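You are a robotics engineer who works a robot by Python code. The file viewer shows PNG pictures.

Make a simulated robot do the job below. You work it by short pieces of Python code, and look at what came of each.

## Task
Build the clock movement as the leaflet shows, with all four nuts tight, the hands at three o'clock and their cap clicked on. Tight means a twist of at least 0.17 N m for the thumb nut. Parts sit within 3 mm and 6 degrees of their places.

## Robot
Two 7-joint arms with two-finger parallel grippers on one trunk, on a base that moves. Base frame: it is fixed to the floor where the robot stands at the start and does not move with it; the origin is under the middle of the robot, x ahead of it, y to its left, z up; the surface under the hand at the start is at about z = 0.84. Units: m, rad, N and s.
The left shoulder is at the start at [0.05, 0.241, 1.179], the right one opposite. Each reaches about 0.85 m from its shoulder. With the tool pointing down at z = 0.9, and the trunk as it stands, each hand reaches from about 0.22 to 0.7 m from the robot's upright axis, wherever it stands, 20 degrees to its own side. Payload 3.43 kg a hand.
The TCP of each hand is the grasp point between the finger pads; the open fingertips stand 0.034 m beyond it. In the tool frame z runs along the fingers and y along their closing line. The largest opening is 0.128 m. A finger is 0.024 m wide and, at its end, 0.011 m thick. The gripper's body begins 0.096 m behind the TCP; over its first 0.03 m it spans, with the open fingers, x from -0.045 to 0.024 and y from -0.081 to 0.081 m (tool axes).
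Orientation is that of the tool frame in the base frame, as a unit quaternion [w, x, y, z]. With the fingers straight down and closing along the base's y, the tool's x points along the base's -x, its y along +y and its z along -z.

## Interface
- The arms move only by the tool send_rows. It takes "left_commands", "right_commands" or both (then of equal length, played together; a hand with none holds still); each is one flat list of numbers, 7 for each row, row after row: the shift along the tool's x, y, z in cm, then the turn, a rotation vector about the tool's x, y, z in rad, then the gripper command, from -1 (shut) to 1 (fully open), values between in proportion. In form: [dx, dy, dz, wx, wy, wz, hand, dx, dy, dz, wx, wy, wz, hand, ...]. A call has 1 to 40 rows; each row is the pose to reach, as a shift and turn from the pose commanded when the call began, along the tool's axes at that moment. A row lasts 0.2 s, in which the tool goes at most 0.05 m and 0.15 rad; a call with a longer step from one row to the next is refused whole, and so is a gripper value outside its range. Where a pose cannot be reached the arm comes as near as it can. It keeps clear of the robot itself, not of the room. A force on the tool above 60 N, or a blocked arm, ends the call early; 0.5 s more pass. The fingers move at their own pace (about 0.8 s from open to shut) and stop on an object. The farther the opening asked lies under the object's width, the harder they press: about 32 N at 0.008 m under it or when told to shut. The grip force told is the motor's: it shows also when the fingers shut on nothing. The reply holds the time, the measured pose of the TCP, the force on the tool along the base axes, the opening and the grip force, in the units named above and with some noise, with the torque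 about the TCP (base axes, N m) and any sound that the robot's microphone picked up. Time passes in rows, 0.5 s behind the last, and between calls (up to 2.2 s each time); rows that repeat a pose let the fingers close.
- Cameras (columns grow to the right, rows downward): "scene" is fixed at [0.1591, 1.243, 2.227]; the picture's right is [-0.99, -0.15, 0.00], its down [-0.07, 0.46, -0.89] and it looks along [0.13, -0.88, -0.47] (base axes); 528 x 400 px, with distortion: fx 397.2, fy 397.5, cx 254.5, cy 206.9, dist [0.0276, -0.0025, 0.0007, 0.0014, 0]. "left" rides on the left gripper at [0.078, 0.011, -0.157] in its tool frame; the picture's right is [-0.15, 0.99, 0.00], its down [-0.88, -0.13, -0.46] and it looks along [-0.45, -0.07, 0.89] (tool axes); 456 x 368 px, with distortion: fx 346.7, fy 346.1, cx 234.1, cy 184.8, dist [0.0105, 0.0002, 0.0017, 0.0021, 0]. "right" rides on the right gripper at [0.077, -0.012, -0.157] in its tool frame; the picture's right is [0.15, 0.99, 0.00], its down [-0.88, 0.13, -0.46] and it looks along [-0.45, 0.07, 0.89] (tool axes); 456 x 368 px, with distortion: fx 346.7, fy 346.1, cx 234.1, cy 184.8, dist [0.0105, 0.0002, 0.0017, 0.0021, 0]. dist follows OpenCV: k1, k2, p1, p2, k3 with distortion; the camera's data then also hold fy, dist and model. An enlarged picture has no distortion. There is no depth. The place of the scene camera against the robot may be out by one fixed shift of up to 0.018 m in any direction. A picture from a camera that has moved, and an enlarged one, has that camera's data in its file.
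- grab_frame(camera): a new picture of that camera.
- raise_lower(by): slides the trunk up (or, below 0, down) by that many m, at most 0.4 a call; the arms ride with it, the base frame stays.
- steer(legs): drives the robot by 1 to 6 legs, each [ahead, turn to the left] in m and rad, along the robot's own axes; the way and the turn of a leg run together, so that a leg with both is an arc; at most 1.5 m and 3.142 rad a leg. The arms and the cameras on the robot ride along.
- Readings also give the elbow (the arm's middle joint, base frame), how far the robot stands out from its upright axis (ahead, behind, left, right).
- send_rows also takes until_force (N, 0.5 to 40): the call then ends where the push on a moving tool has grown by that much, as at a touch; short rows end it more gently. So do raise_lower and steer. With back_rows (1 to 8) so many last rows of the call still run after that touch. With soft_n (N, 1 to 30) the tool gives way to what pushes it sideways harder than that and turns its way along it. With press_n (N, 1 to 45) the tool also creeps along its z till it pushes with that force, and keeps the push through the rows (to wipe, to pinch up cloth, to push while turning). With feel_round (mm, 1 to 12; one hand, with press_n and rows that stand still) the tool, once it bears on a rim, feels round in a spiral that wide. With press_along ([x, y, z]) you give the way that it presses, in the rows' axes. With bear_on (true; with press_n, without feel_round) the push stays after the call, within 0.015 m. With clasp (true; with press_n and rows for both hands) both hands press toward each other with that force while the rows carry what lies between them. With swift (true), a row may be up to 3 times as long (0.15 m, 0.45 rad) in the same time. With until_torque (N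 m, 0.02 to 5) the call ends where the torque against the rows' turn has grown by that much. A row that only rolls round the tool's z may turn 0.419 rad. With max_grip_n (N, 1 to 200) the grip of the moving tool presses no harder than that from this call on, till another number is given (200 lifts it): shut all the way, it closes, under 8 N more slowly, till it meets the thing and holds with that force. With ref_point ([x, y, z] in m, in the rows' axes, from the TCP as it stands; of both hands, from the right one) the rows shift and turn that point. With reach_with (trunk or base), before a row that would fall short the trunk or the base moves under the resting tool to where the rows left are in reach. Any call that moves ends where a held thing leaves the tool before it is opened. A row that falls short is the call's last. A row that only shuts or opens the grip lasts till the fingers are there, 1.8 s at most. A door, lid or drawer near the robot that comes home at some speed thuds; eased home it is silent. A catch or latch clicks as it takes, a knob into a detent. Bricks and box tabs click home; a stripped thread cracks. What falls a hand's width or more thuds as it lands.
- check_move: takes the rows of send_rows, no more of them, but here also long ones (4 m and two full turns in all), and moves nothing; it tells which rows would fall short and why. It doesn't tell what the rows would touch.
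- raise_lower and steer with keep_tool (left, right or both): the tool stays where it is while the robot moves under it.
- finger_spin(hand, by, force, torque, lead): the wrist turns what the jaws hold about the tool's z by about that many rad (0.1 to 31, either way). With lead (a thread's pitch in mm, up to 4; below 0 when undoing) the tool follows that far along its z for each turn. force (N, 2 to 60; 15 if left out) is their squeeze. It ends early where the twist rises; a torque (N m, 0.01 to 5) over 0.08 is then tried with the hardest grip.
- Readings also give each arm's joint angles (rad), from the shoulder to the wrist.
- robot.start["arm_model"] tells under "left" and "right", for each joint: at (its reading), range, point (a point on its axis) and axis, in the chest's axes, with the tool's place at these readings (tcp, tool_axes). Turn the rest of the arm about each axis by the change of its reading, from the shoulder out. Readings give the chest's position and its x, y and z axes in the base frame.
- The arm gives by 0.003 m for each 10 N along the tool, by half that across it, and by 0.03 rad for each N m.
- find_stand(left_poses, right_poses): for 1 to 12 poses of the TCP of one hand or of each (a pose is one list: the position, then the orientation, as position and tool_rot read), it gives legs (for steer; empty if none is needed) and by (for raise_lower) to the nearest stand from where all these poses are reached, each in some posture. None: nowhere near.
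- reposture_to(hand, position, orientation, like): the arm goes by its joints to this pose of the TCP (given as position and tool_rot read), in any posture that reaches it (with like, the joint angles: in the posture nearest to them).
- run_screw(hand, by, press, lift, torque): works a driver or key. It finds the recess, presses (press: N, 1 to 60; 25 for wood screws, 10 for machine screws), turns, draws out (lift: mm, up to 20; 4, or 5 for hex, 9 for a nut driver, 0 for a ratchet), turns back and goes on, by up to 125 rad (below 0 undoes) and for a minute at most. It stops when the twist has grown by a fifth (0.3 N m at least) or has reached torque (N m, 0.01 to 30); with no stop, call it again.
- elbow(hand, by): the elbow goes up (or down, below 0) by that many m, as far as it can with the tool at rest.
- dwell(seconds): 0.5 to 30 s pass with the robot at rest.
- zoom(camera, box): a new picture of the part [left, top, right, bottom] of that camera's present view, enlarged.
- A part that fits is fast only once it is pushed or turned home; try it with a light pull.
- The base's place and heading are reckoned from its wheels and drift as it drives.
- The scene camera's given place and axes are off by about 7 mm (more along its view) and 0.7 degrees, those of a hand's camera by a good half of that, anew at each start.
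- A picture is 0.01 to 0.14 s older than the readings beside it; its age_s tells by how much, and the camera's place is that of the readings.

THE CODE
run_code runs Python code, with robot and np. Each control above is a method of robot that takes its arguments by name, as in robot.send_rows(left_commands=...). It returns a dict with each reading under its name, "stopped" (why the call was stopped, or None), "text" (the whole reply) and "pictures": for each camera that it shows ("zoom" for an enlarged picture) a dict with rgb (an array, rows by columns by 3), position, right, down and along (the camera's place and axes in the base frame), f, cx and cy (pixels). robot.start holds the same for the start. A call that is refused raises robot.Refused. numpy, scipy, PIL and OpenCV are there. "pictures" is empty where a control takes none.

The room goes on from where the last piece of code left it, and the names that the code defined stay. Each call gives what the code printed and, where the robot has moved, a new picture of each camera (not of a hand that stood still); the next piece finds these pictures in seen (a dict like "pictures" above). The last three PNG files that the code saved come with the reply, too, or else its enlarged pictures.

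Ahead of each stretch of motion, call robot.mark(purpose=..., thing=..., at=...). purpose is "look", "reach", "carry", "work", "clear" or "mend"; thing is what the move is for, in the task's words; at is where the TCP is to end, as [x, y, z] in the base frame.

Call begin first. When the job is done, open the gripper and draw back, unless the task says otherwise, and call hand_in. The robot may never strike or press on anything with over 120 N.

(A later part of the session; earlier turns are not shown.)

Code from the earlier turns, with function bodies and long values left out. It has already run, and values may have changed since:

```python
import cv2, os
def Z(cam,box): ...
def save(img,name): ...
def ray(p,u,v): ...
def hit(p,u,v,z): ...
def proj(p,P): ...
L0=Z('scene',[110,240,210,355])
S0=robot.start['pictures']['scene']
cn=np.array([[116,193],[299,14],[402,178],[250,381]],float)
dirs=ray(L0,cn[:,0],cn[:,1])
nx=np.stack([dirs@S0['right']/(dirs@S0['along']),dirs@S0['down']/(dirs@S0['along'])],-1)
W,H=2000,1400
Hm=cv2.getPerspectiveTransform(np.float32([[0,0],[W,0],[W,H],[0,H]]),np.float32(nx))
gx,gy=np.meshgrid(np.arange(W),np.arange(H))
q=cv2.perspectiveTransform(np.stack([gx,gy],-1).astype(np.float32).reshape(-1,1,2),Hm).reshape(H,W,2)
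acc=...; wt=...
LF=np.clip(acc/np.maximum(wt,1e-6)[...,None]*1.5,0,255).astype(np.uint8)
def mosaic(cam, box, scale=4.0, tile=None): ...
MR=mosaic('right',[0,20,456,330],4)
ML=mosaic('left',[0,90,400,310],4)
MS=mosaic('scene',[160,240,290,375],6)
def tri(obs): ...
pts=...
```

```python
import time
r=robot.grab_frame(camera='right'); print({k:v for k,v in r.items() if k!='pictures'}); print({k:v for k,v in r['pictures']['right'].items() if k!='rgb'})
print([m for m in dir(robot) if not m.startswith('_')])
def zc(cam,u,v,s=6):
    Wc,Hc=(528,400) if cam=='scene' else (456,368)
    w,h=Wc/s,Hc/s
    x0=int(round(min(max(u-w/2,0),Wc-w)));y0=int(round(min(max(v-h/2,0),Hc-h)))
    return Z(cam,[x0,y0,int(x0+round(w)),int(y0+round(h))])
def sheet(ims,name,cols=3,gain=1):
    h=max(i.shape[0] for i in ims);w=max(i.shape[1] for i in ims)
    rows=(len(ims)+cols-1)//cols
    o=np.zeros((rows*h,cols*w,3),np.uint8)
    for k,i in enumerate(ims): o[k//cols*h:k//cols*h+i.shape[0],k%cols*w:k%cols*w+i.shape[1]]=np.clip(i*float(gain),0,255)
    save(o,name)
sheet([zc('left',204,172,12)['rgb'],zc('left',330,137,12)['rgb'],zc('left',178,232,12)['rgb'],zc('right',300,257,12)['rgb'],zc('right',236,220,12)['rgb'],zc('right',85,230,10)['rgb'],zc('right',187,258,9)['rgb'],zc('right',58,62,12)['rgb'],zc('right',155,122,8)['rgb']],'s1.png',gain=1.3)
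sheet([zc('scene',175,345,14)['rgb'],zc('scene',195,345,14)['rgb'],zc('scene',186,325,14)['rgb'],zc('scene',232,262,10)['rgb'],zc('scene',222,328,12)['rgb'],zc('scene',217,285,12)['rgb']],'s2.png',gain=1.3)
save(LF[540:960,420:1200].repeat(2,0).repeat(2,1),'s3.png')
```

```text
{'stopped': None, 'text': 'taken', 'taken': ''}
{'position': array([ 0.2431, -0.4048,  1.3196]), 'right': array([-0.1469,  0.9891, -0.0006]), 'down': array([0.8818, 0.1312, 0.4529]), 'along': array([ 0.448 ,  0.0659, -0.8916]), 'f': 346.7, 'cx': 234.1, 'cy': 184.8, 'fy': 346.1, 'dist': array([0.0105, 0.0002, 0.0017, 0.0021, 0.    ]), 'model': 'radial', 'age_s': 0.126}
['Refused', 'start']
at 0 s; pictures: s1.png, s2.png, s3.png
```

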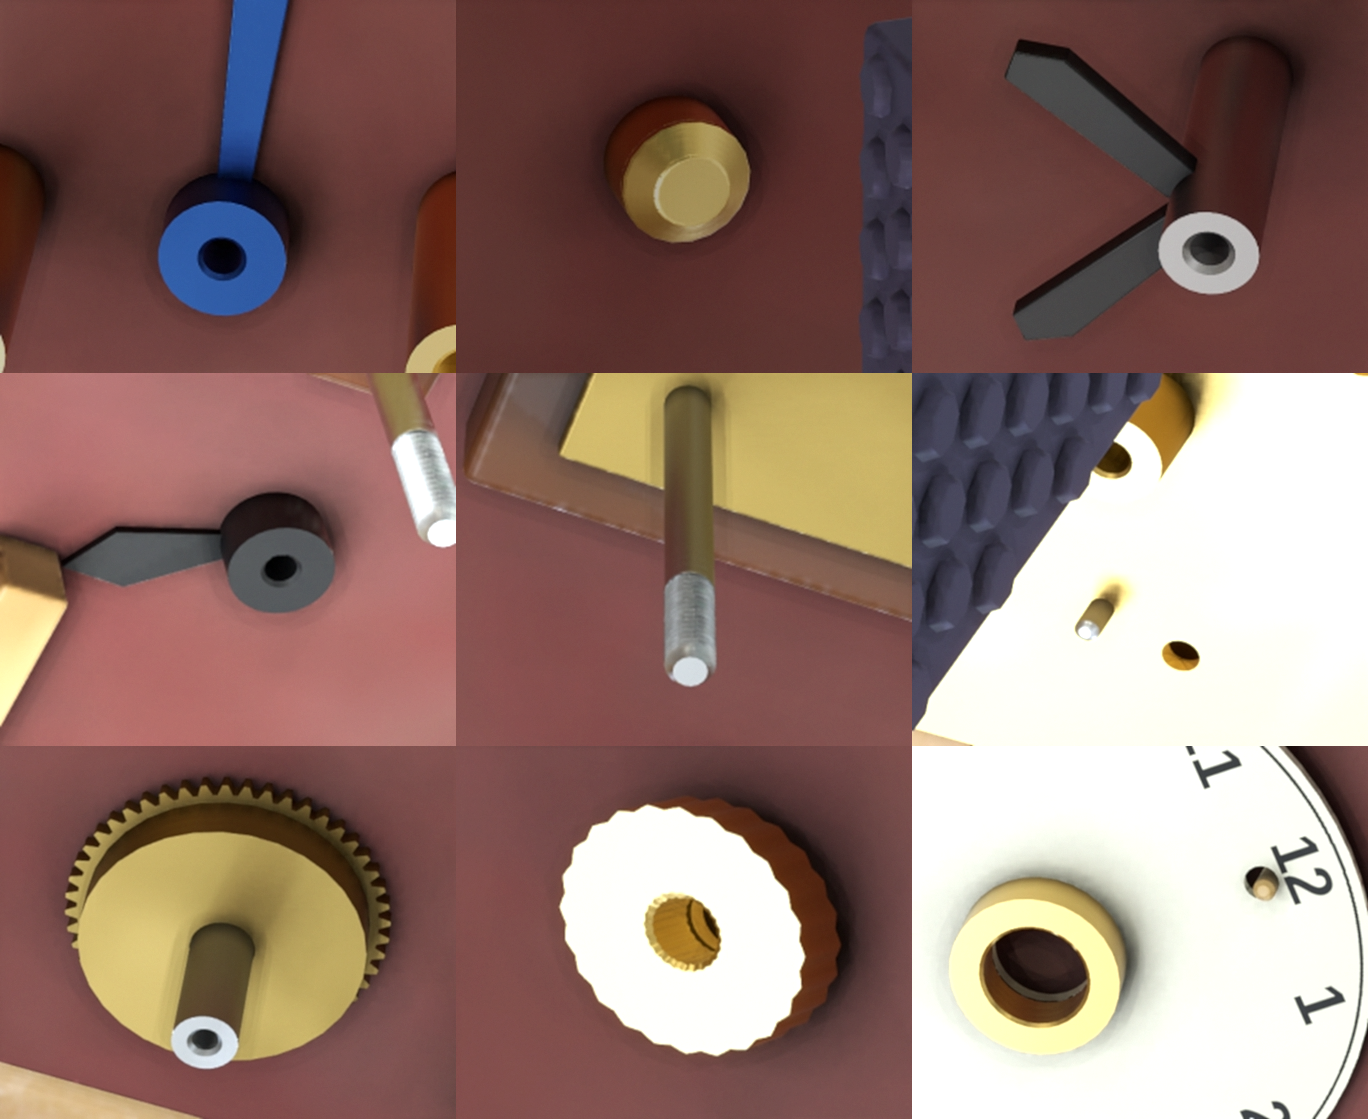

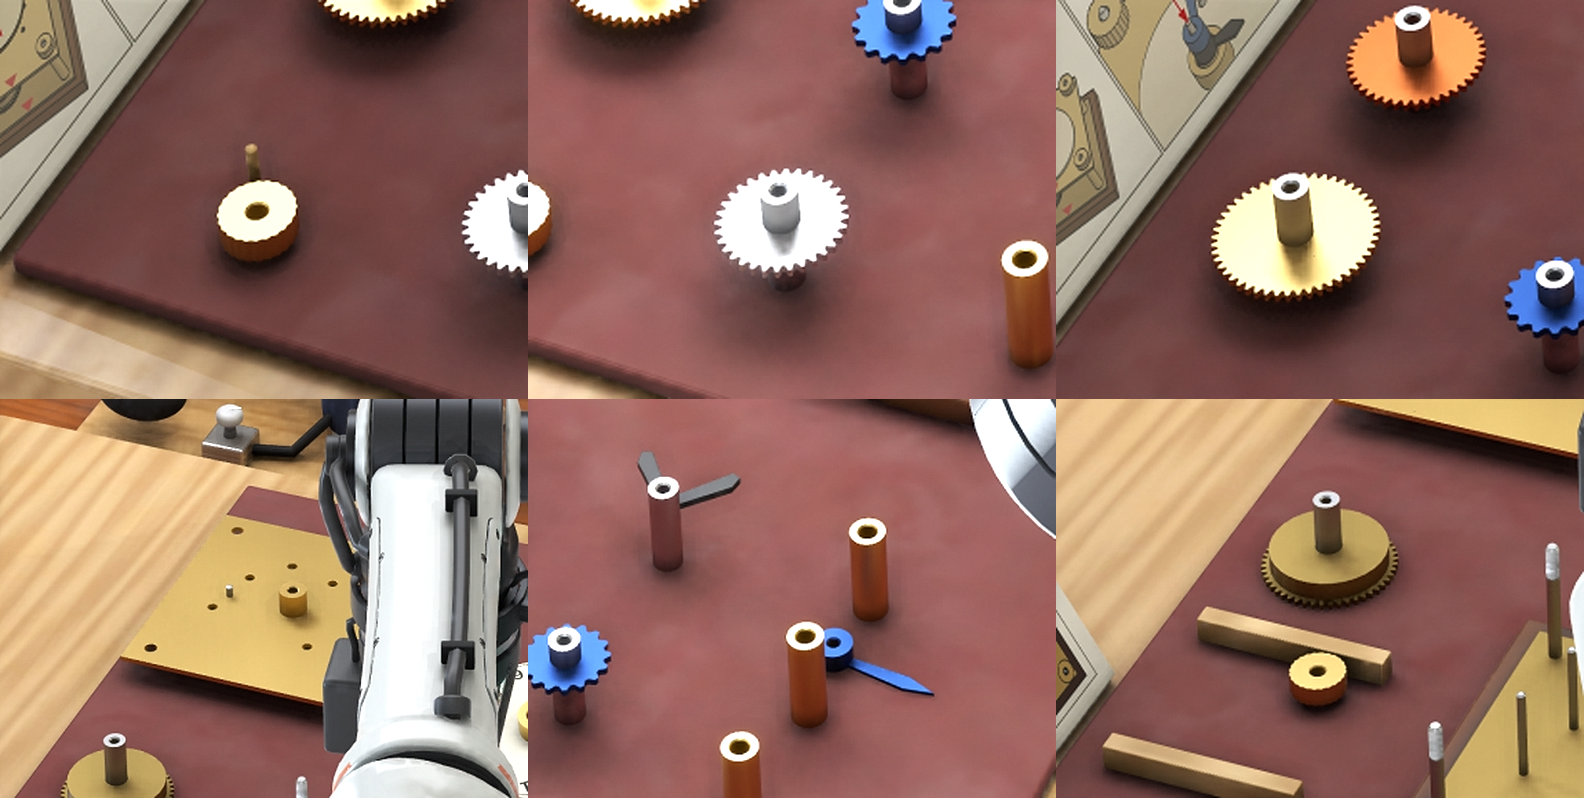

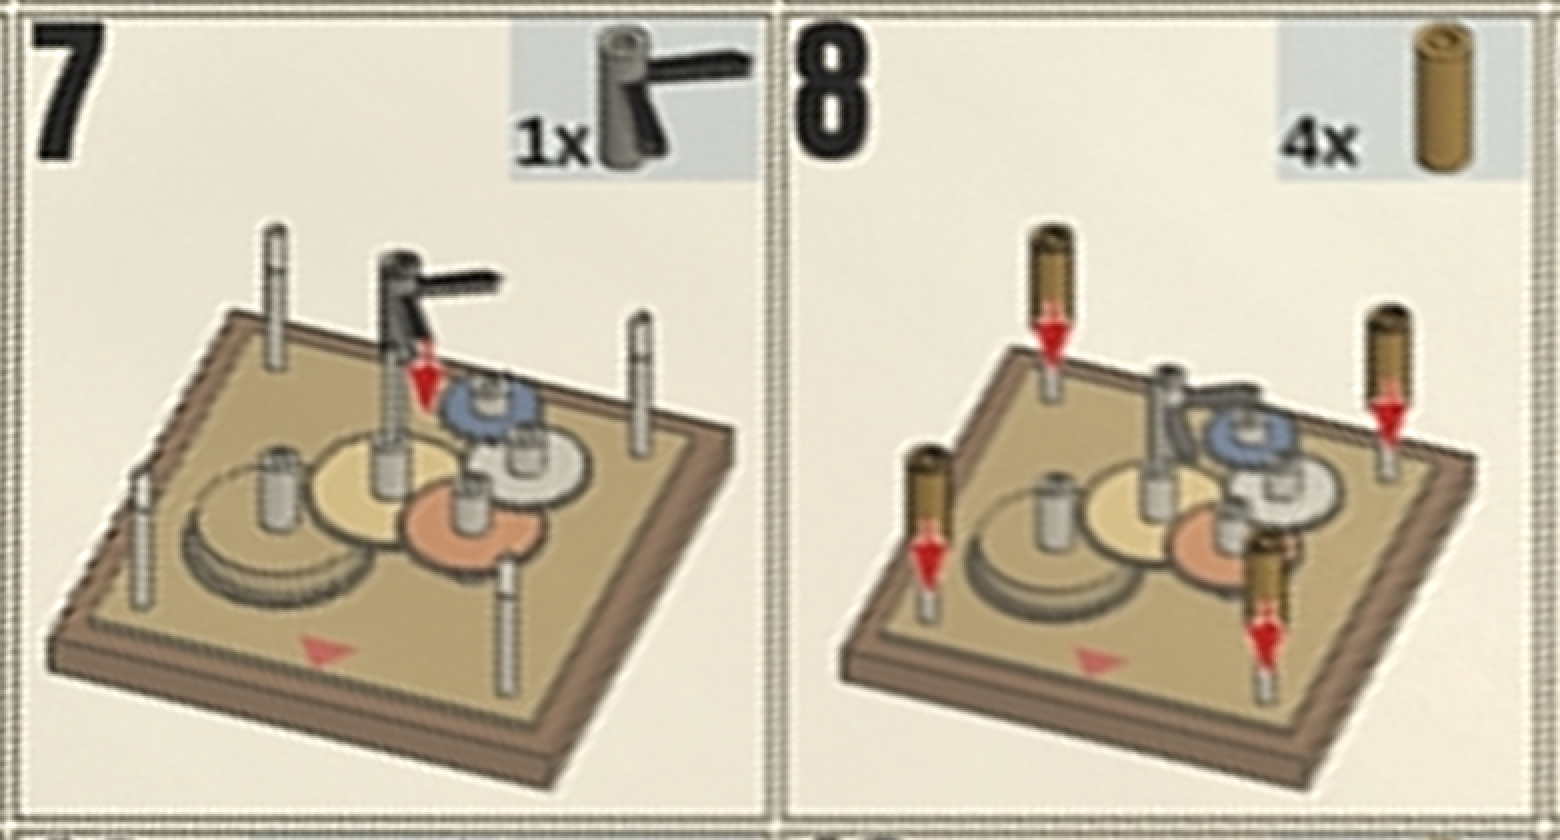

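```python
from scipy.spatial.transform import Rotation as Rot
from scipy.optimize import least_squares, minimize
from scipy import ndimage as ndi
def q2R(q): return Rot.from_quat([q[1],q[2],q[3],q[0]]).as_matrix()
def R2q(R): x=Rot.from_matrix(R).as_quat(); return [x[3],x[0],x[1],x[2]]
def camR(p): return np.stack([p['right'],p['down'],p['along']],1)
st=robot.start
for h,M,pp in(('right',MR,[(475,445),(475,592),(440,436),(408,437),(340,497),(278,547),(222,547),(120,627),(0,720),(0,895),(1352,572),(1310,705),(1400,572),(1425,592),(1520,717),(1563,728),(1817,1030),(1817,1210)]),
              ('left',ML,[(512,257),(552,392),(475,258),(443,272),(350,390),(290,412),(1380,137),(1380,282),(1415,128),(1450,135),(1565,237)])):
    R=q2R(st[h+'_tool_rot']);T=np.array(st[h+'_position'])
    o=R.T@(M['position']-T); print(h,'cam in tool',o,'\n',R.T@camR(M))
    for u,v in pp:
        d=R.T@ray(M,u,v)
        print((u,v),'x=+.012',o+d*(0.012-o[0])/d[0],' x=-.012',o+d*(-0.012-o[0])/d[0],' |y|=.064',o+d*(np.sign(d[1])*0.064-o[1])/d[1])
sheet([zc('scene',272,245,10)['rgb'],zc('scene',250,228,6)['rgb'],zc('scene',262,272,12)['rgb']],'s2.png',gain=1.3)
```

```text
right cam in tool [ 0.0776 -0.0105 -0.1585] 
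 [[ 0.1469 -0.8818 -0.448 ]
 [ 0.9891  0.1312  0.0659]
 [ 0.0006 -0.4529  0.8916]]
(475, 445) x=+.012 [ 0.012  -0.0621  0.0164]  x=-.012 [-0.012  -0.0809  0.0803]  |y|=.064 [ 0.0095 -0.064   0.023 ]
(475, 592) x=+.012 [ 0.012  -0.0494 -0.0266]  x=-.012 [-0.012  -0.0637  0.0217]  |y|=.064 [-0.0125 -0.064   0.0228]
(440, 436) x=+.012 [ 0.012  -0.0671  0.0179]  x=-.012 [-0.012  -0.0878  0.0824]  |y|=.064 [ 0.0156 -0.064   0.0083]
(408, 437) x=+.012 [ 0.012  -0.0705  0.0159]  x=-.012 [-0.012  -0.0925  0.0796]  |y|=.064 [ 0.0192 -0.064  -0.0032]
(340, 497) x=+.012 [ 0.012  -0.0708 -0.0067]  x=-.012 [-0.012  -0.0928  0.0489]  |y|=.064 [ 0.0194 -0.064  -0.0237]
(278, 547) x=+.012 [ 0.012  -0.0714 -0.0221]  x=-.012 [-0.012  -0.0937  0.0278]  |y|=.064 [ 0.02   -0.064  -0.0387]
(222, 547) x=+.012 [ 0.012  -0.0764 -0.0239]  x=-.012 [-0.012  -0.1005  0.0253]  |y|=.064 [ 0.0243 -0.064  -0.0492]
(120, 627) x=+.012 [ 0.012  -0.0768 -0.0434]  x=-.012 [-0.012  -0.101  -0.0013]  |y|=.064 [ 0.0247 -0.064  -0.0656]
(0, 720) x=+.012 [ 0.012  -0.0773 -0.0609]  x=-.012 [-0.012  -0.1017 -0.0252]  |y|=.064 [ 0.025  -0.064  -0.0803]
(0, 895) x=+.012 [ 0.012  -0.065  -0.0819]  x=-.012 [-0.012  -0.085  -0.0539]  |y|=.064 [ 0.0133 -0.064  -0.0834]
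(1352, 572) x=+.012 [0.012  0.0561 0.0147]  x=-.012 [-0.012   0.0805  0.0781]  |y|=.064 [0.0043 0.064  0.0351]
(1310, 705) x=+.012 [ 0.012  0.04  -0.027]  x=-.012 [-0.012   0.0584  0.021 ]  |y|=.064 [-0.0192  0.064   0.0355]
(1400, 572) x=+.012 [0.012  0.0637 0.0173]  x=-.012 [-0.012   0.0908  0.0816]  |y|=.064 [0.0117 0.064  0.0181]
(1425, 592) x=+.012 [0.012  0.0652 0.0111]  x=-.012 [-0.012   0.0929  0.0731]  |y|=.064 [0.0131 0.064  0.0083]
(1520, 717) x=+.012 [ 0.012   0.0651 -0.0231]  x=-.012 [-0.012   0.0928  0.0264]  |y|=.064 [ 0.013   0.064  -0.0251]
(1563, 728) x=+.012 [ 0.012   0.0696 -0.0244]  x=-.012 [-0.012   0.0989  0.0246]  |y|=.064 [ 0.0166  0.064  -0.0338]
(1817, 1030) x=+.012 [ 0.012   0.0705 -0.0729]  x=-.012 [-0.012   0.1001 -0.0415]  |y|=.064 [ 0.0173  0.064  -0.0797]
(1817, 1210) x=+.012 [ 0.012   0.0589 -0.0922]  x=-.012 [-0.012   0.0843 -0.068 ]  |y|=.064 [ 0.0072  0.064  -0.0874]
left cam in tool [ 0.0768  0.0103 -0.1577] 
 [[-0.1461 -0.8807 -0.4507]
 [ 0.9893 -0.131  -0.0647]
 [-0.0021 -0.4552  0.8903]]
(512, 257) x=+.012 [ 0.012 -0.06   0.026]  x=-.012 [-0.012  -0.086   0.0941]  |y|=.064 [ 0.0083 -0.064   0.0366]
(552, 392) x=+.012 [ 0.012  -0.0424 -0.0204]  x=-.012 [-0.012  -0.0619  0.0305]  |y|=.064 [-0.0146 -0.064   0.0359]
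(475, 258) x=+.012 [ 0.012  -0.0659  0.0278]  x=-.012 [-0.012  -0.0942  0.0965]  |y|=.064 [ 0.0136 -0.064   0.0231]
(443, 272) x=+.012 [ 0.012  -0.0694  0.0238]  x=-.012 [-0.012  -0.0989  0.091 ]  |y|=.064 [ 0.0164 -0.064   0.0115]
(350, 390) x=+.012 [ 0.012  -0.069  -0.0124]  x=-.012 [-0.012  -0.0983  0.0414]  |y|=.064 [ 0.0161 -0.064  -0.0215]
(290, 412) x=+.012 [ 0.012  -0.0747 -0.0163]  x=-.012 [-0.012  -0.1061  0.0361]  |y|=.064 [ 0.0201 -0.064  -0.0341]
(1380, 137) x=+.012 [0.012  0.0621 0.025 ]  x=-.012 [-0.012   0.0813  0.0927]  |y|=.064 [0.0096 0.064  0.0319]
(1380, 282) x=+.012 [ 0.012   0.0491 -0.0207]  x=-.012 [-0.012   0.0635  0.0301]  |y|=.064 [-0.0129  0.064   0.032 ]
(1415, 128) x=+.012 [0.012  0.0673 0.0267]  x=-.012 [-0.012   0.0884  0.095 ]  |y|=.064 [0.0157 0.064  0.0161]
(1450, 135) x=+.012 [0.012  0.0705 0.022 ]  x=-.012 [-0.012   0.0927  0.0885]  |y|=.064 [0.019  0.064  0.0027]
(1565, 237) x=+.012 [ 0.012   0.0706 -0.0155]  x=-.012 [-0.012   0.0929  0.0371]  |y|=.064 [ 0.0191  0.064  -0.0311]
at 0 s; pictures: s2.png
```

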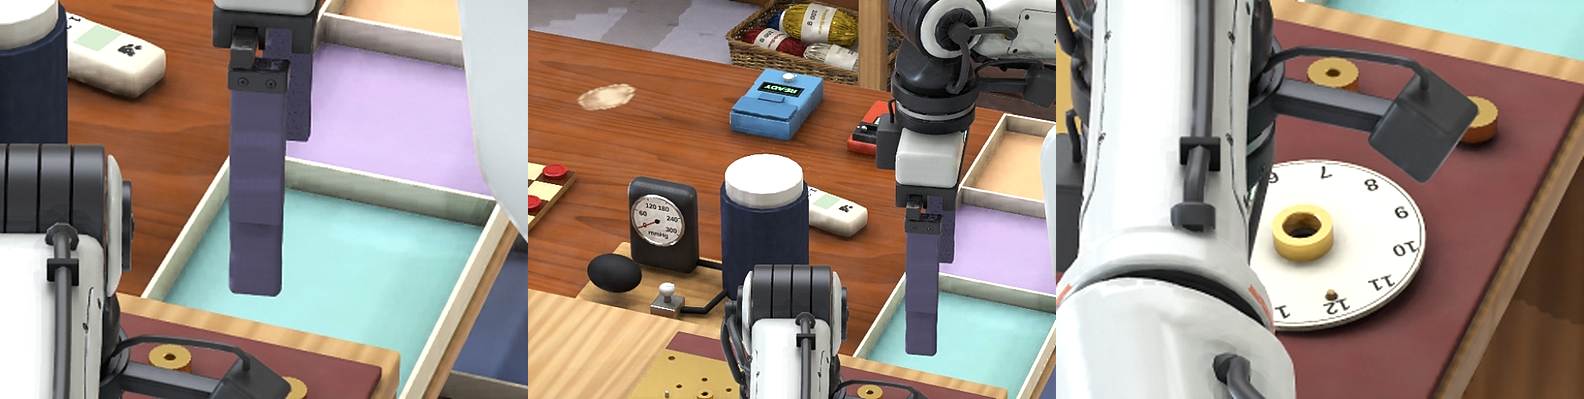

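```python
VIEWS={}; OBS=[]   # OBS: (view,name,x,y,sigma)
def addview(vid,cam,p): VIEWS[vid]=dict(cam=cam,pos=np.array(p['position'],float),R=Rot.from_matrix(camR(p)).as_matrix())
def addobs(vid,name,p,u,v,sig=0.0006):
    global OBS
    d=camR(p).T@ray(p,u,v); d=np.linalg.solve(camR(p),ray(p,u,v))
    OBS=[o for o in OBS if not(o[0]==vid and o[1]==name)]
    OBS.append((vid,name,d[0]/d[2],d[1]/d[2],sig))
addview('R0','right',MR);addview('L0','left',ML);addview('S0','scene',MS)
man={
'pB_b':{'R0':(1262,643),'L0':(247,279)},'pB':{'R0':(1286,697),'L0':(188,333)},
'pC_b':{'R0':(1162,665),'L0':(167,331)},'pC':{'R0':(1198,779),'L0':(34,450)},
'p3_b':{'R0':(1095,611),'L0':(65,296)},'p3':{'R0':(1107,663)},'p4_b':{'R0':(1046,671),'L0':(62,370)},'p4':{'R0':(1053,727)},
'pE_b':{'R0':(1073,729),'L0':(129,421)},'pE':{'R0':(1082,788),'L0':(63,484),'S0':(467,291)},
'pA_b':{'R0':(1146,774),'L0':(231,447),'S0':(443,353)},'pA':{'R0':(1160,835),'L0':(174,512),'S0':(442,314)},
'tri_tip':{'R0':(1250,491),'L0':(122,124)},'tri_r':{'R0':(1208,515),'L0':(99,163)},'tri_l':{'R0':(1258,534),'L0':(162,167)},
'cFL':{'R0':(1442,554),'L0':(361,131)},'cFR':{'R0':(1052,413)},'cBR':{'R0':(903,767)},'cBL':{'R0':(1254,878),'S0':(380,394)},
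'FL':{'L0':(245,236)},'FL_b':{'L0':(325,168)},'FR':{'R0':(1089,521)},'FR_b':{'R0':(1074,458)},
'BR':{'R0':(946,838),'S0':(458,240)},'BR_b':{'R0':(945,751),'S0':(459,293)},'BL':{'R0':(1271,939),'S0':(399,330)},'BL_b':{'R0':(1240,846),'S0':(402,385)},
'sp1':{'S0':(410,488),'L0':(720,385)},'sp2':{'S0':(379,541),'L0':(896,394),'R0':(1767,889)},'sp3':{'S0':(346,595),'L0':(1070,403)},'sp4':{'S0':(312,654),'L0':(1244,412)},
'anchor':{'S0':(308,467),'L0':(735,592)},'blue':{'S0':(259,541),'L0':(970,602)},'silver':{'S0':(206,624),'L0':(1204,613)},'cap':{'S0':(390,731),'L0':(1321,190)},
'copper':{'S0':(197,431)},'gold':{'S0':(144,505)},
'barrel':{'S0':(345,216),'R0':(739,1002)},'nutM':{'S0':(341,302),'R0':(957,958)},'dial':{'S0':(602,199),'R0':(565,424)},
'nutR1':{'S0':(617,123),'R0':(180,374)},'nutR2':{'R0':(231,167)},'nutL':{'S0':(89,633)},
'tpBL':{'S0':(367,160),'R0':(467,946)},'tpA':{'S0':(404,137),'R0':(356,881)},'tpB':{'S0':(460,160),'R0':(430,761)},'tppin':{'S0':(414,125),'R0':(319,870)},'tpC':{'S0':(452,126),'R0':(330,802)},
'hour':{'S0':(329,392),'R0':(1216,952),'L0':(454,609)},'min':{'R0':(1660,824),'L0':(814,354),'S0':(396,543)},'min_tip':{'R0':(1723,733),'L0':(833,233),'S0':(443,569)},
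}
PIC={'R0':MR,'L0':ML,'S0':MS}
for n,d in man.items():
    for vid,(u,v) in d.items(): addobs(vid,n,PIC[vid],u,v,0.001 if vid!='S0' else 0.0006)
VERT=[(a,a+'_b') for a in('pB','pC','p3','p4','pE','pA','FL','FR','BL','BR')]
SAMEZ=[[a+'_b' for a in('pB','pC','p3','p4','pE','pA','FL','FR','BL','BR')]+['tri_tip','tri_r','tri_l','cFL','cFR','cBR','cBL'],['pB','p3','p4','pE','pA'],['FL','FR','BL','BR'],['sp1','sp2','sp3','sp4'],['anchor','blue','silver','copper','gold'],['nutM','nutR1','nutR2','nutL']]
PT={}; CAL={c:np.zeros(6) for c in('left','right','scene')}; VD={}
EXTRA=[]
def campose(vid,cal=None,vd=None):
    V=VIEWS[vid]; c=CAL[V['cam']] if cal is None else cal
    d=VD.get(vid,np.zeros(6)) if vd is None else vd
    R=Rot.from_rotvec(d[3:]).as_matrix()@V['R']@Rot.from_rotvec(c[3:]).as_matrix()
    return V['pos']+V['R']@c[:3]+d[:3],R
VS=(0.0007,0.0012)
def BA(verbose=True):
    names=sorted({o[1] for o in OBS}); vids=[v for v in VIEWS if any(o[0]==v for o in OBS)]; cams=['left','right','scene']
    for n in names:
        if n not in PT:
            o=[o for o in OBS if o[1]==n][0]; c,R=campose(o[0]); d=R@np.array([o[2],o[3],1]); PT[n]=c+d*(0.87-c[2])/d[2]
    ni={n:i for i,n in enumerate(names)}; vi={v:i for i,v in enumerate(vids)}
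    x0=np.concatenate([CAL[c] for c in cams]+[VD.get(v,np.zeros(6)) for v in vids]+[PT[n] for n in names])
    ov=np.array([vi[o[0]] for o in OBS]);on=np.array([ni[o[1]] for o in OBS]);oxy=np.array([o[2:4] for o in OBS]);osg=np.array([o[4] for o in OBS])
    vpos=np.array([VIEWS[v]['pos'] for v in vids]);vR=np.array([VIEWS[v]['R'] for v in vids]);vc=np.array([cams.index(VIEWS[v]['cam']) for v in vids])
    P0=np.array([PT[n] for n in names])
    def res(x,full=False):
        cal=x[:18].reshape(3,6);vd=x[18:18+6*len(vids)].reshape(-1,6);P=x[18+6*len(vids):].reshape(-1,3)
        Rc=Rot.from_rotvec(cal[:,3:].copy()).as_matrix()[vc];Rd=Rot.from_rotvec(vd[:,3:].copy()).as_matrix()
        R=Rd@vR@Rc;C=vpos+np.einsum('nij,nj->ni',vR,cal[vc,:3])+vd[:,:3]
        q=np.einsum('nji,nj->ni',R[ov],P[on]-C[ov]); e=(q[:,:2]/q[:,2:]-oxy)
        if full: return e*q[:,2:]
        r=[(e/osg[:,None]).ravel(),(cal/np.array([[.003]*3+[.005]*3]*2+[[.012]*3+[.01]*3])).ravel(),(vd/np.array([VS[0]]*3+[VS[1]]*3)).ravel(),((P-P0)/0.3).ravel()]
        for a,b in VERT:
            if a in ni and b in ni: r.append((P[ni[a],:2]-P[ni[b],:2])/0.0002)
        for g in SAMEZ:
            z=np.array([P[ni[a],2] for a in g if a in ni])
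            if len(z)>1:r.append((z-z.mean())/0.0001)
        for f in EXTRA: r.append(np.atleast_1d(f(lambda n:P[ni[n]],dict(zip(cams,cal)))))
        return np.concatenate(r)
    s=least_squares(res,x0,loss='soft_l1',f_scale=2.0,x_scale=0.001)
    x=s.x
    for i,c in enumerate(cams): CAL[c]=x[6*i:6*i+6]
    for v in vids: VD[v]=x[18+6*vi[v]:24+6*vi[v]]
    for n in names: PT[n]=x[18+6*len(vids)+3*ni[n]:][:3]
    e=res(x,True); cov=np.linalg.inv(s.jac.T@s.jac); sd=np.sqrt(np.diag(cov))
    global SD; SD={n:sd[18+6*len(vids)+3*ni[n]:][:3] for n in names}
    if verbose:
        print('cost',round(s.cost,1),'nobs',len(OBS),'rms mm',np.sqrt((e**2).mean())*1e3)
        for i,c in enumerate(cams): print(c,(CAL[c]*1e3).round(1),'+-',(sd[6*i:6*i+6]*1e3).round(1))
        print('big:',[(o[0],o[1],(ee*1e3).round(1).tolist()) for o,ee in zip(OBS,e) if np.linalg.norm(ee)>3*o[4]*(1.7 if VIEWS[o[0]]['cam']=='scene' else 0.35)])
BA()
for n in PT: print(n,PT[n],(SD[n]*1e3).round(1))
```

```text
cost 13.9 nobs 97 rms mm 0.3344006835513294
left [-0.9  1.5 -0.5 -8.7  1.6  0.8] +- [2.6 2.5 2.3 3.5 3.3 3.1]
right [ 0.7 -1.4  0.1  0.3  1.1 -2.2] +- [2.7 2.5 2.3 3.1 3.3 3.2]
scene [-6.8  9.4 -2.9 -2.2 -4.3  4.3] +- [ 7.7  9.  10.7  4.   3.7  4.9]
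big: []
BL [ 0.5343 -0.2391  0.9215] [3.1 2.6 3.6]
BL_b [ 0.5343 -0.2391  0.8629] [3.1 2.6 3.8]
BR [ 0.5087 -0.3609  0.9215] [3.1 2.8 3.6]
BR_b [ 0.5087 -0.3609  0.8629] [3.1 2.8 3.8]
FL [ 0.4126 -0.214   0.9215] [2.6 2.4 3.6]
FL_b [ 0.4126 -0.214   0.8629] [2.7 2.4 3.8]
FR [ 0.3871 -0.3352  0.9215] [2.6 2.6 3.6]
FR_b [ 0.3871 -0.3351  0.8629] [2.6 2.7 3.8]
anchor [ 0.5816 -0.1136  0.8832] [3.3 2.7 3.8]
barrel [ 0.625  -0.427   0.8837] [3.8 3.2 4. ]
blue [ 0.5986 -0.0307  0.8832] [3.4 2.8 3.8]
cBL [ 0.5491 -0.2291  0.8629] [3.2 2.7 3.8]
cBR [ 0.5184 -0.3757  0.8629] [3.2 2.9 3.8]
cFL [ 0.4025 -0.1986  0.8629] [2.7 2.5 3.8]
cFR [ 0.3724 -0.3453  0.8629] [2.7 2.7 3.8]
cap [0.4699 0.1043 0.8559] [3.  3.1 4. ]
copper [ 0.6797 -0.1406  0.8832] [3.9 3.4 3.8]
dial [ 0.4003 -0.5075  0.8654] [3.  3.5 4.6]
gold [ 0.6971 -0.0559  0.8832] [3.9 3.4 3.8]
hour [ 0.5947 -0.2319  0.853 ] [3.4 2.7 4. ]
min [ 0.5048 -0.0725  0.8546] [3.  2.6 4. ]
min_tip [ 0.4646 -0.0588  0.8466] [2.9 2.6 4. ]
nutL [0.7079 0.0511 0.8586] [4.1 3.6 4.1]
nutM [ 0.6099 -0.3402  0.8586] [3.6 3.  4.1]
nutR1 [ 0.4044 -0.6379  0.8586] [3.1 4.3 4.1]
nutR2 [ 0.3339 -0.6157  0.8586] [2.9 4.1 4.1]
p3 [ 0.4427 -0.3162  0.9045] [2.8 2.7 3.6]
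p3_b [ 0.4427 -0.3161  0.8629] [2.8 2.7 3.8]
p4 [ 0.4694 -0.3294  0.9045] [2.9 2.7 3.6]
p4_b [ 0.4694 -0.3293  0.8629] [2.9 2.7 3.8]
pA [ 0.5074 -0.2833  0.9045] [3.  2.6 3.6]
pA_b [ 0.5074 -0.2832  0.8629] [3.  2.6 3.8]
pB [ 0.4461 -0.2533  0.9045] [2.8 2.5 3.6]
pB_b [ 0.446  -0.2533  0.8629] [2.8 2.5 3.8]
pC [ 0.4605 -0.2872  0.9422] [2.8 2.6 3.4]
pC_b [ 0.4605 -0.2873  0.8629] [2.8 2.6 3.8]
pE [ 0.492  -0.3148  0.9045] [2.9 2.7 3.6]
pE_b [ 0.492  -0.3148  0.8629] [2.9 2.7 3.8]
silver [0.616  0.0527 0.8832] [3.5 3.  3.8]
sp1 [ 0.4972 -0.1     0.8855] [3.  2.6 3.8]
sp2 [ 0.5091 -0.0431  0.8855] [3.  2.6 3.8]
sp3 [0.521  0.0134 0.8855] [3.1 2.8 3.8]
sp4 [0.5329 0.0704 0.8855] [3.2 3.  3.8]
tpA [ 0.6062 -0.5864  0.8601] [4.  4.1 4.5]
tpB [ 0.5447 -0.5562  0.8601] [3.6 3.9 4.5]
tpBL [ 0.6318 -0.5419  0.8615] [4.  3.8 4.3]
tpC [ 0.5586 -0.5888  0.8753] [3.8 4.1 4.5]
tppin [ 0.5983 -0.5984  0.866 ] [4.  4.2 4.5]
tri_l [ 0.4046 -0.2655  0.8629] [2.7 2.5 3.8]
tri_r [ 0.4003 -0.2847  0.8629] [2.7 2.6 3.8]
tri_tip [ 0.3893 -0.2723  0.8629] [2.6 2.5 3.8]
at 0 s; pictures: none, as the robot has not moved
```

```python
FT={}
FT['ra']=Z('right',[70,120,146,181]);FT['rb']=Z('right',[310,150,386,211]);FT['la']=Z('left',[85,145,161,206]);FT['lb']=Z('left',[330,115,406,176])
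def up(im,s=2): return cv2.resize(im,None,fx=s,fy=s,interpolation=cv2.INTER_CUBIC)
sheet([up(FT[k]['rgb']) for k in FT],'s1.png',cols=2,gain=1.8)
print([FT[k]['rgb'].shape for k in FT])
```

```text
[(373, 456, 3), (373, 456, 3), (373, 456, 3), (373, 456, 3)]
at 0 s; pictures: s1.png
```

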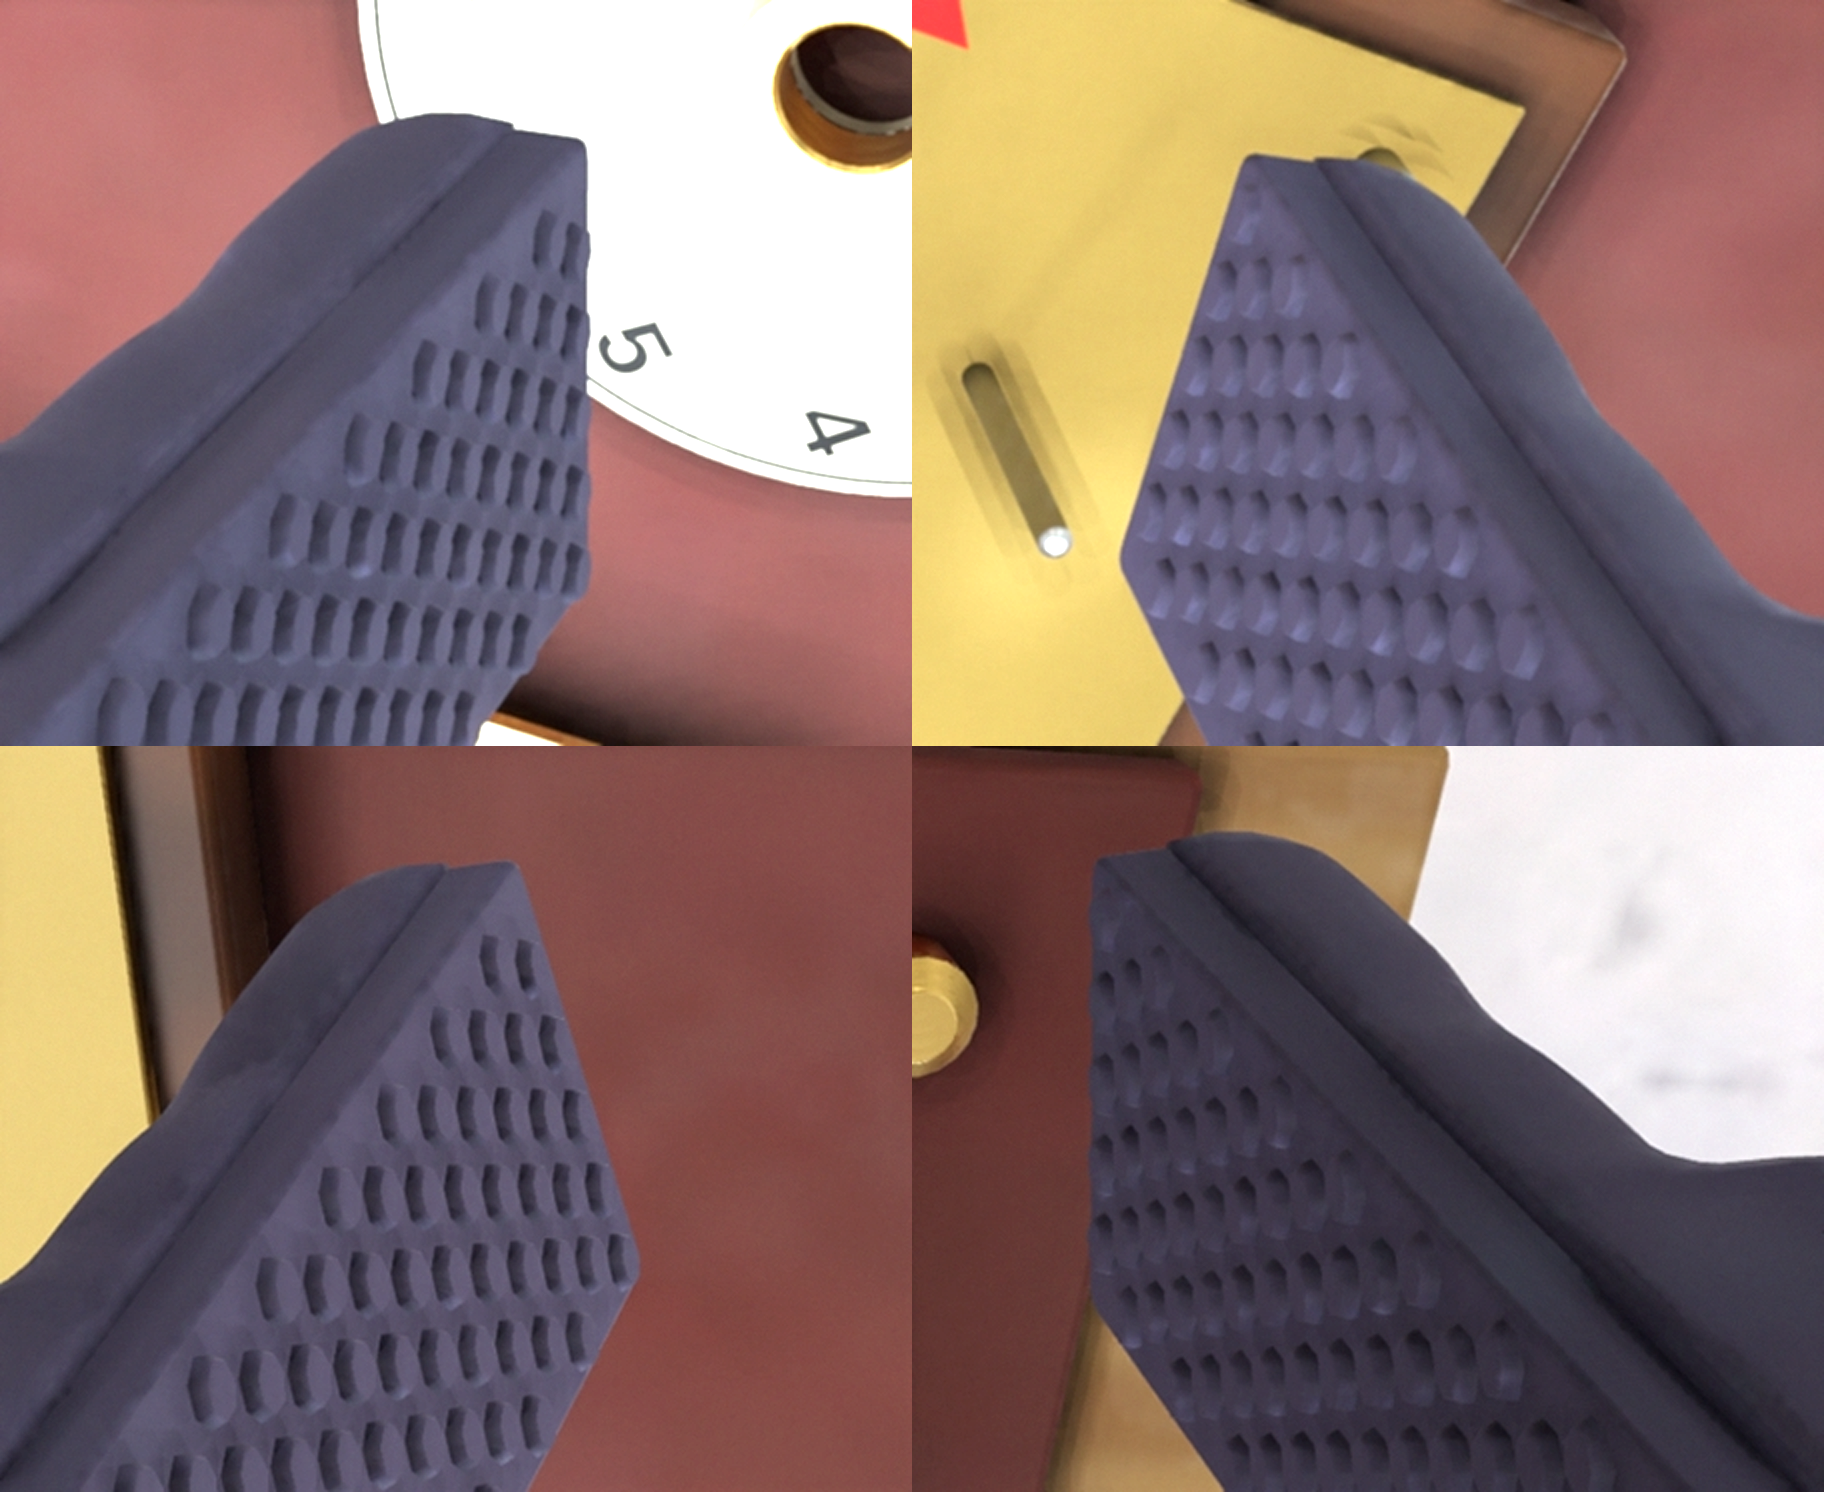

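```python
from scipy.interpolate import CubicSpline, PchipInterpolator
from scipy.spatial.transform import Slerp
R0=np.diag([-1.,1,-1])
def Rz(a): return Rot.from_euler('z',a,degrees=True).as_matrix()
def RY(yaw): return Rz(yaw)@R0
def yawof(R): return np.degrees(np.arctan2(-R[1,0],-R[0,0]))
CMD={h:[np.array(st[h+'_position']),RY(0)] for h in('left','right')}
GR={'left':1.0,'right':1.0}
LAST=dict(st); LOG=[]
def g_of(op): return float(np.clip(op/0.064-1,-1,1))
def rows_of(h,poses,gs):
    p0,Rc=CMD[h]; out=[]
    for (p,R),g in zip(poses,gs):
        out+=list(Rc.T@(np.array(p)-p0)*100)+list(Rot.from_matrix(Rc.T@R).as_rotvec())+[float(g)]
    return [float(x) for x in out]
def path(h,wps,R1=None,v=0.2,w=0.6,n=None,rspan=(0,1)):
    p0,Rc=CMD[h]; R1=Rc if R1 is None else R1
    P=np.array([p0]+[np.array(x,float) for x in wps]); d=np.r_[0,np.cumsum(np.maximum(np.linalg.norm(np.diff(P,axis=0),axis=1),1e-6))]
    cs=PchipInterpolator(d,P); u=np.linspace(0,d[-1],400); Q=cs(u); s=np.r_[0,np.cumsum(np.linalg.norm(np.diff(Q,axis=0),axis=1))]+u*1e-6
    rv=Rot.from_matrix(R1@Rc.T).as_rotvec(); ang=np.linalg.norm(rv)
    def gen(n):
        t=np.arange(1,n+1)/n; a=0.25
        e=np.where(t<a,t*t/(2*a*(1-a)),np.where(t>1-a,1-(1-t)**2/(2*a*(1-a)),(t-a/2)/(1-a)))
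        er=np.clip((e-rspan[0])/(rspan[1]-rspan[0]),0,1)
        return [(cs(np.interp(k*s[-1],s,u)),Rot.from_rotvec(rv*kr).as_matrix()@Rc) for k,kr in zip(e,er)],e
    if n is None: n=max(2,int(np.ceil(max(s[-1]/(v*0.2),ang/(rspan[1]-rspan[0])/(w*0.2))/0.75)))
    return gen(n)
def show(r,hs):
    for h in hs:
        R=q2R(r[h+'_tool_rot']);e=Rot.from_matrix(R@CMD[h][1].T).as_rotvec()
        print(h,'pos',r[h+'_position'],'err mm',((np.array(r[h+'_position'])-CMD[h][0])*1e3).round(1),'rot err mrad',(e*1e3).round(0),'F',r[h+'_force'],'T',r[h+'_ft_torque'],'open',r[h+'_opening'],'grip',r[h+'_grasp_force'],'q',r[h+'_joint angles'])
    ex={k:v for k,v in r.items() if not k.startswith(('left_','right_')) and k not in('pictures','text','stands out','chest axes','robot x, y, heading','trunk travel left (down, up)') and v is not None}
    print(ex)
def send(d,quiet=False,**kw):
    # d: {hand:(poses,gs)}
    global LAST
    r=robot.send_rows(**{h+'_commands':rows_of(h,*d[h]) for h in d},**kw)
    for h in d:
        GR[h]=d[h][1][-1]
        if r['stopped'] or any(k in kw for k in('press_n','soft_n')): CMD[h]=[np.array(r[h+'_position']),d[h][0][-1][1]]
        else: CMD[h]=[np.array(d[h][0][-1][0]),d[h][0][-1][1]]
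    LAST=r; LOG.append({k:v for k,v in r.items() if k!='pictures'})
    if not quiet: show(r,d)
    return r
def plan(h,wps,R1=None,op=None,gspan=(0,0.7),**kw):
    poses,e=path(h,wps,R1,**kw)
    g1=GR[h] if op is None else g_of(op)
    gs=GR[h]+(g1-GR[h])*np.clip((e-gspan[0])/(gspan[1]-gspan[0]),0,1)
    return poses,list(gs)
def go(h,wps,R1=None,op=None,kw={},**k): return send({h:plan(h,wps,R1,op,**k)},**kw)
def chk(h,pl):
    r=robot.check_move(**{h+'_commands':rows_of(h,*pl)}); print(r['text'])
chk('right',plan('right',[(0.45,-0.41,1.06),(0.625,-0.427,0.905)]))
robot.mark(purpose='reach',thing='barrel',at=[0.625,-0.427,0.905])
r=go('right',[(0.45,-0.41,1.06)],op=0.03)
print(r['text'])
p=r['pictures']['right'];R=q2R(r['right_tool_rot']);print(R.T@(p['position']-r['right_position']),R.T@camR(p))
p=r['pictures'].get('left')
print(r['pictures'].keys())
```

```text
right hand would fall short: row 11, 12, 13, 14 (row 11: joint 1, 7 at its end (1 is at the shoulder); short by 0.03 m and 0.0 rad; another posture of the arm reaches the last pose; with reach_with the robot looks for a place from which the rows are in reach)
right pos [0.4498, -0.4104, 1.0593] err mm [-0.2 -0.4 -0.7] rot err mrad [ 2. -2.  2.] F [0.1, -0.2, -0.3] T [-0.02, -0.03, -0.02] open 0.03 grip 0.1 q [-0.579, 2.15, 0.567, 1.623, -1.098, 1.461, -2.796]
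{'clock': 1.7, "right joints allow a turn about the tool's z of": [6.109, -0.175], 'chest position': [0.0005, -0.0004, 1.1785]}
clock: 1.7
left_position: [0.372, -0.0086, 1.1307]
left_tool_rot: [0.0, 0.0, 1.0, -0.001]
left_force: [0.7, 0.1, 0.0]
left_ft_torque: [0.04, 0.01, -0.04]
left_opening: 0.128
left_grasp_force: 0.0
left_joint angles: [2.105, 0.206, -1.576, 1.623, 2.098, -1.644, 1.435]
left_elbow: [0.3155, 0.2842, 1.3356]
right_position: [0.4498, -0.4104, 1.0593]
right_tool_rot: [0.001, -0.001, 1.0, 0.001]
right_force: [0.1, -0.2, -0.3]
right_ft_torque: [-0.02, -0.03, -0.02]
right_opening: 0.03
right_grasp_force: 0.1
right_joint angles: [-0.579, 2.15, 0.567, 1.623, -1.098, 1.461, -2.796]
right_elbow: [0.161, -0.4935, 1.3181]
right joints allow a turn about the tool's z of: [6.109, -0.175]
trunk travel left (down, up): [-0.35, 0.051]
robot x, y, heading: [-0.0005, -0.001, 0.004]
stands out: [0.494, 0.28, 0.336, 0.565]
chest position: [0.0005, -0.0004, 1.1785]
chest axes: [[1.0, 0.0, 0.0], [0.0, 1.0, 0.0], [0.0, 0.0, 1.0]]
Traceback (most recent call last):
  File "code10", line 58, in <module>
    p=r['pictures']['right'];R=q2R(r['right_tool_rot']);print(R.T@(p['position']-r['right_position']),R.T@camR(p))
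      ~~~~~~~~~~~~~^^^^^^^^^
KeyError: 'right'
at 2 s; pictures: scene, right
```

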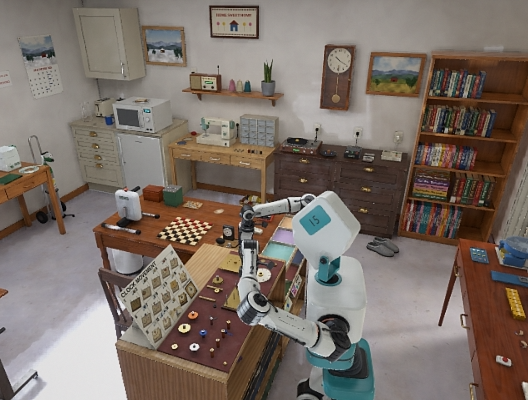

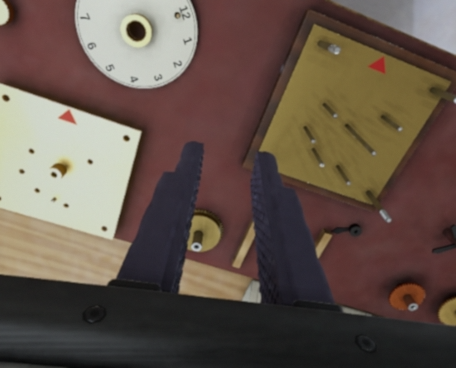

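```python
p=robot.grab_frame(camera='right')['pictures']['right'];R=q2R(r['right_tool_rot']);print(R.T@(p['position']-r['right_position']),'\n',R.T@camR(p))
t=time.time();M1=mosaic('right',[0,0,456,320],4);print(time.time()-t); save(M1['rgb'],'m1.png')
addview('R1','right',M1)
```

```text
[ 0.0782 -0.0104 -0.1583] 
 [[ 0.1446 -0.882  -0.4484]
 [ 0.9895  0.1299  0.0635]
 [ 0.0023 -0.453   0.8915]]
26.3191978931427
at 2 s; pictures: m1.png
```

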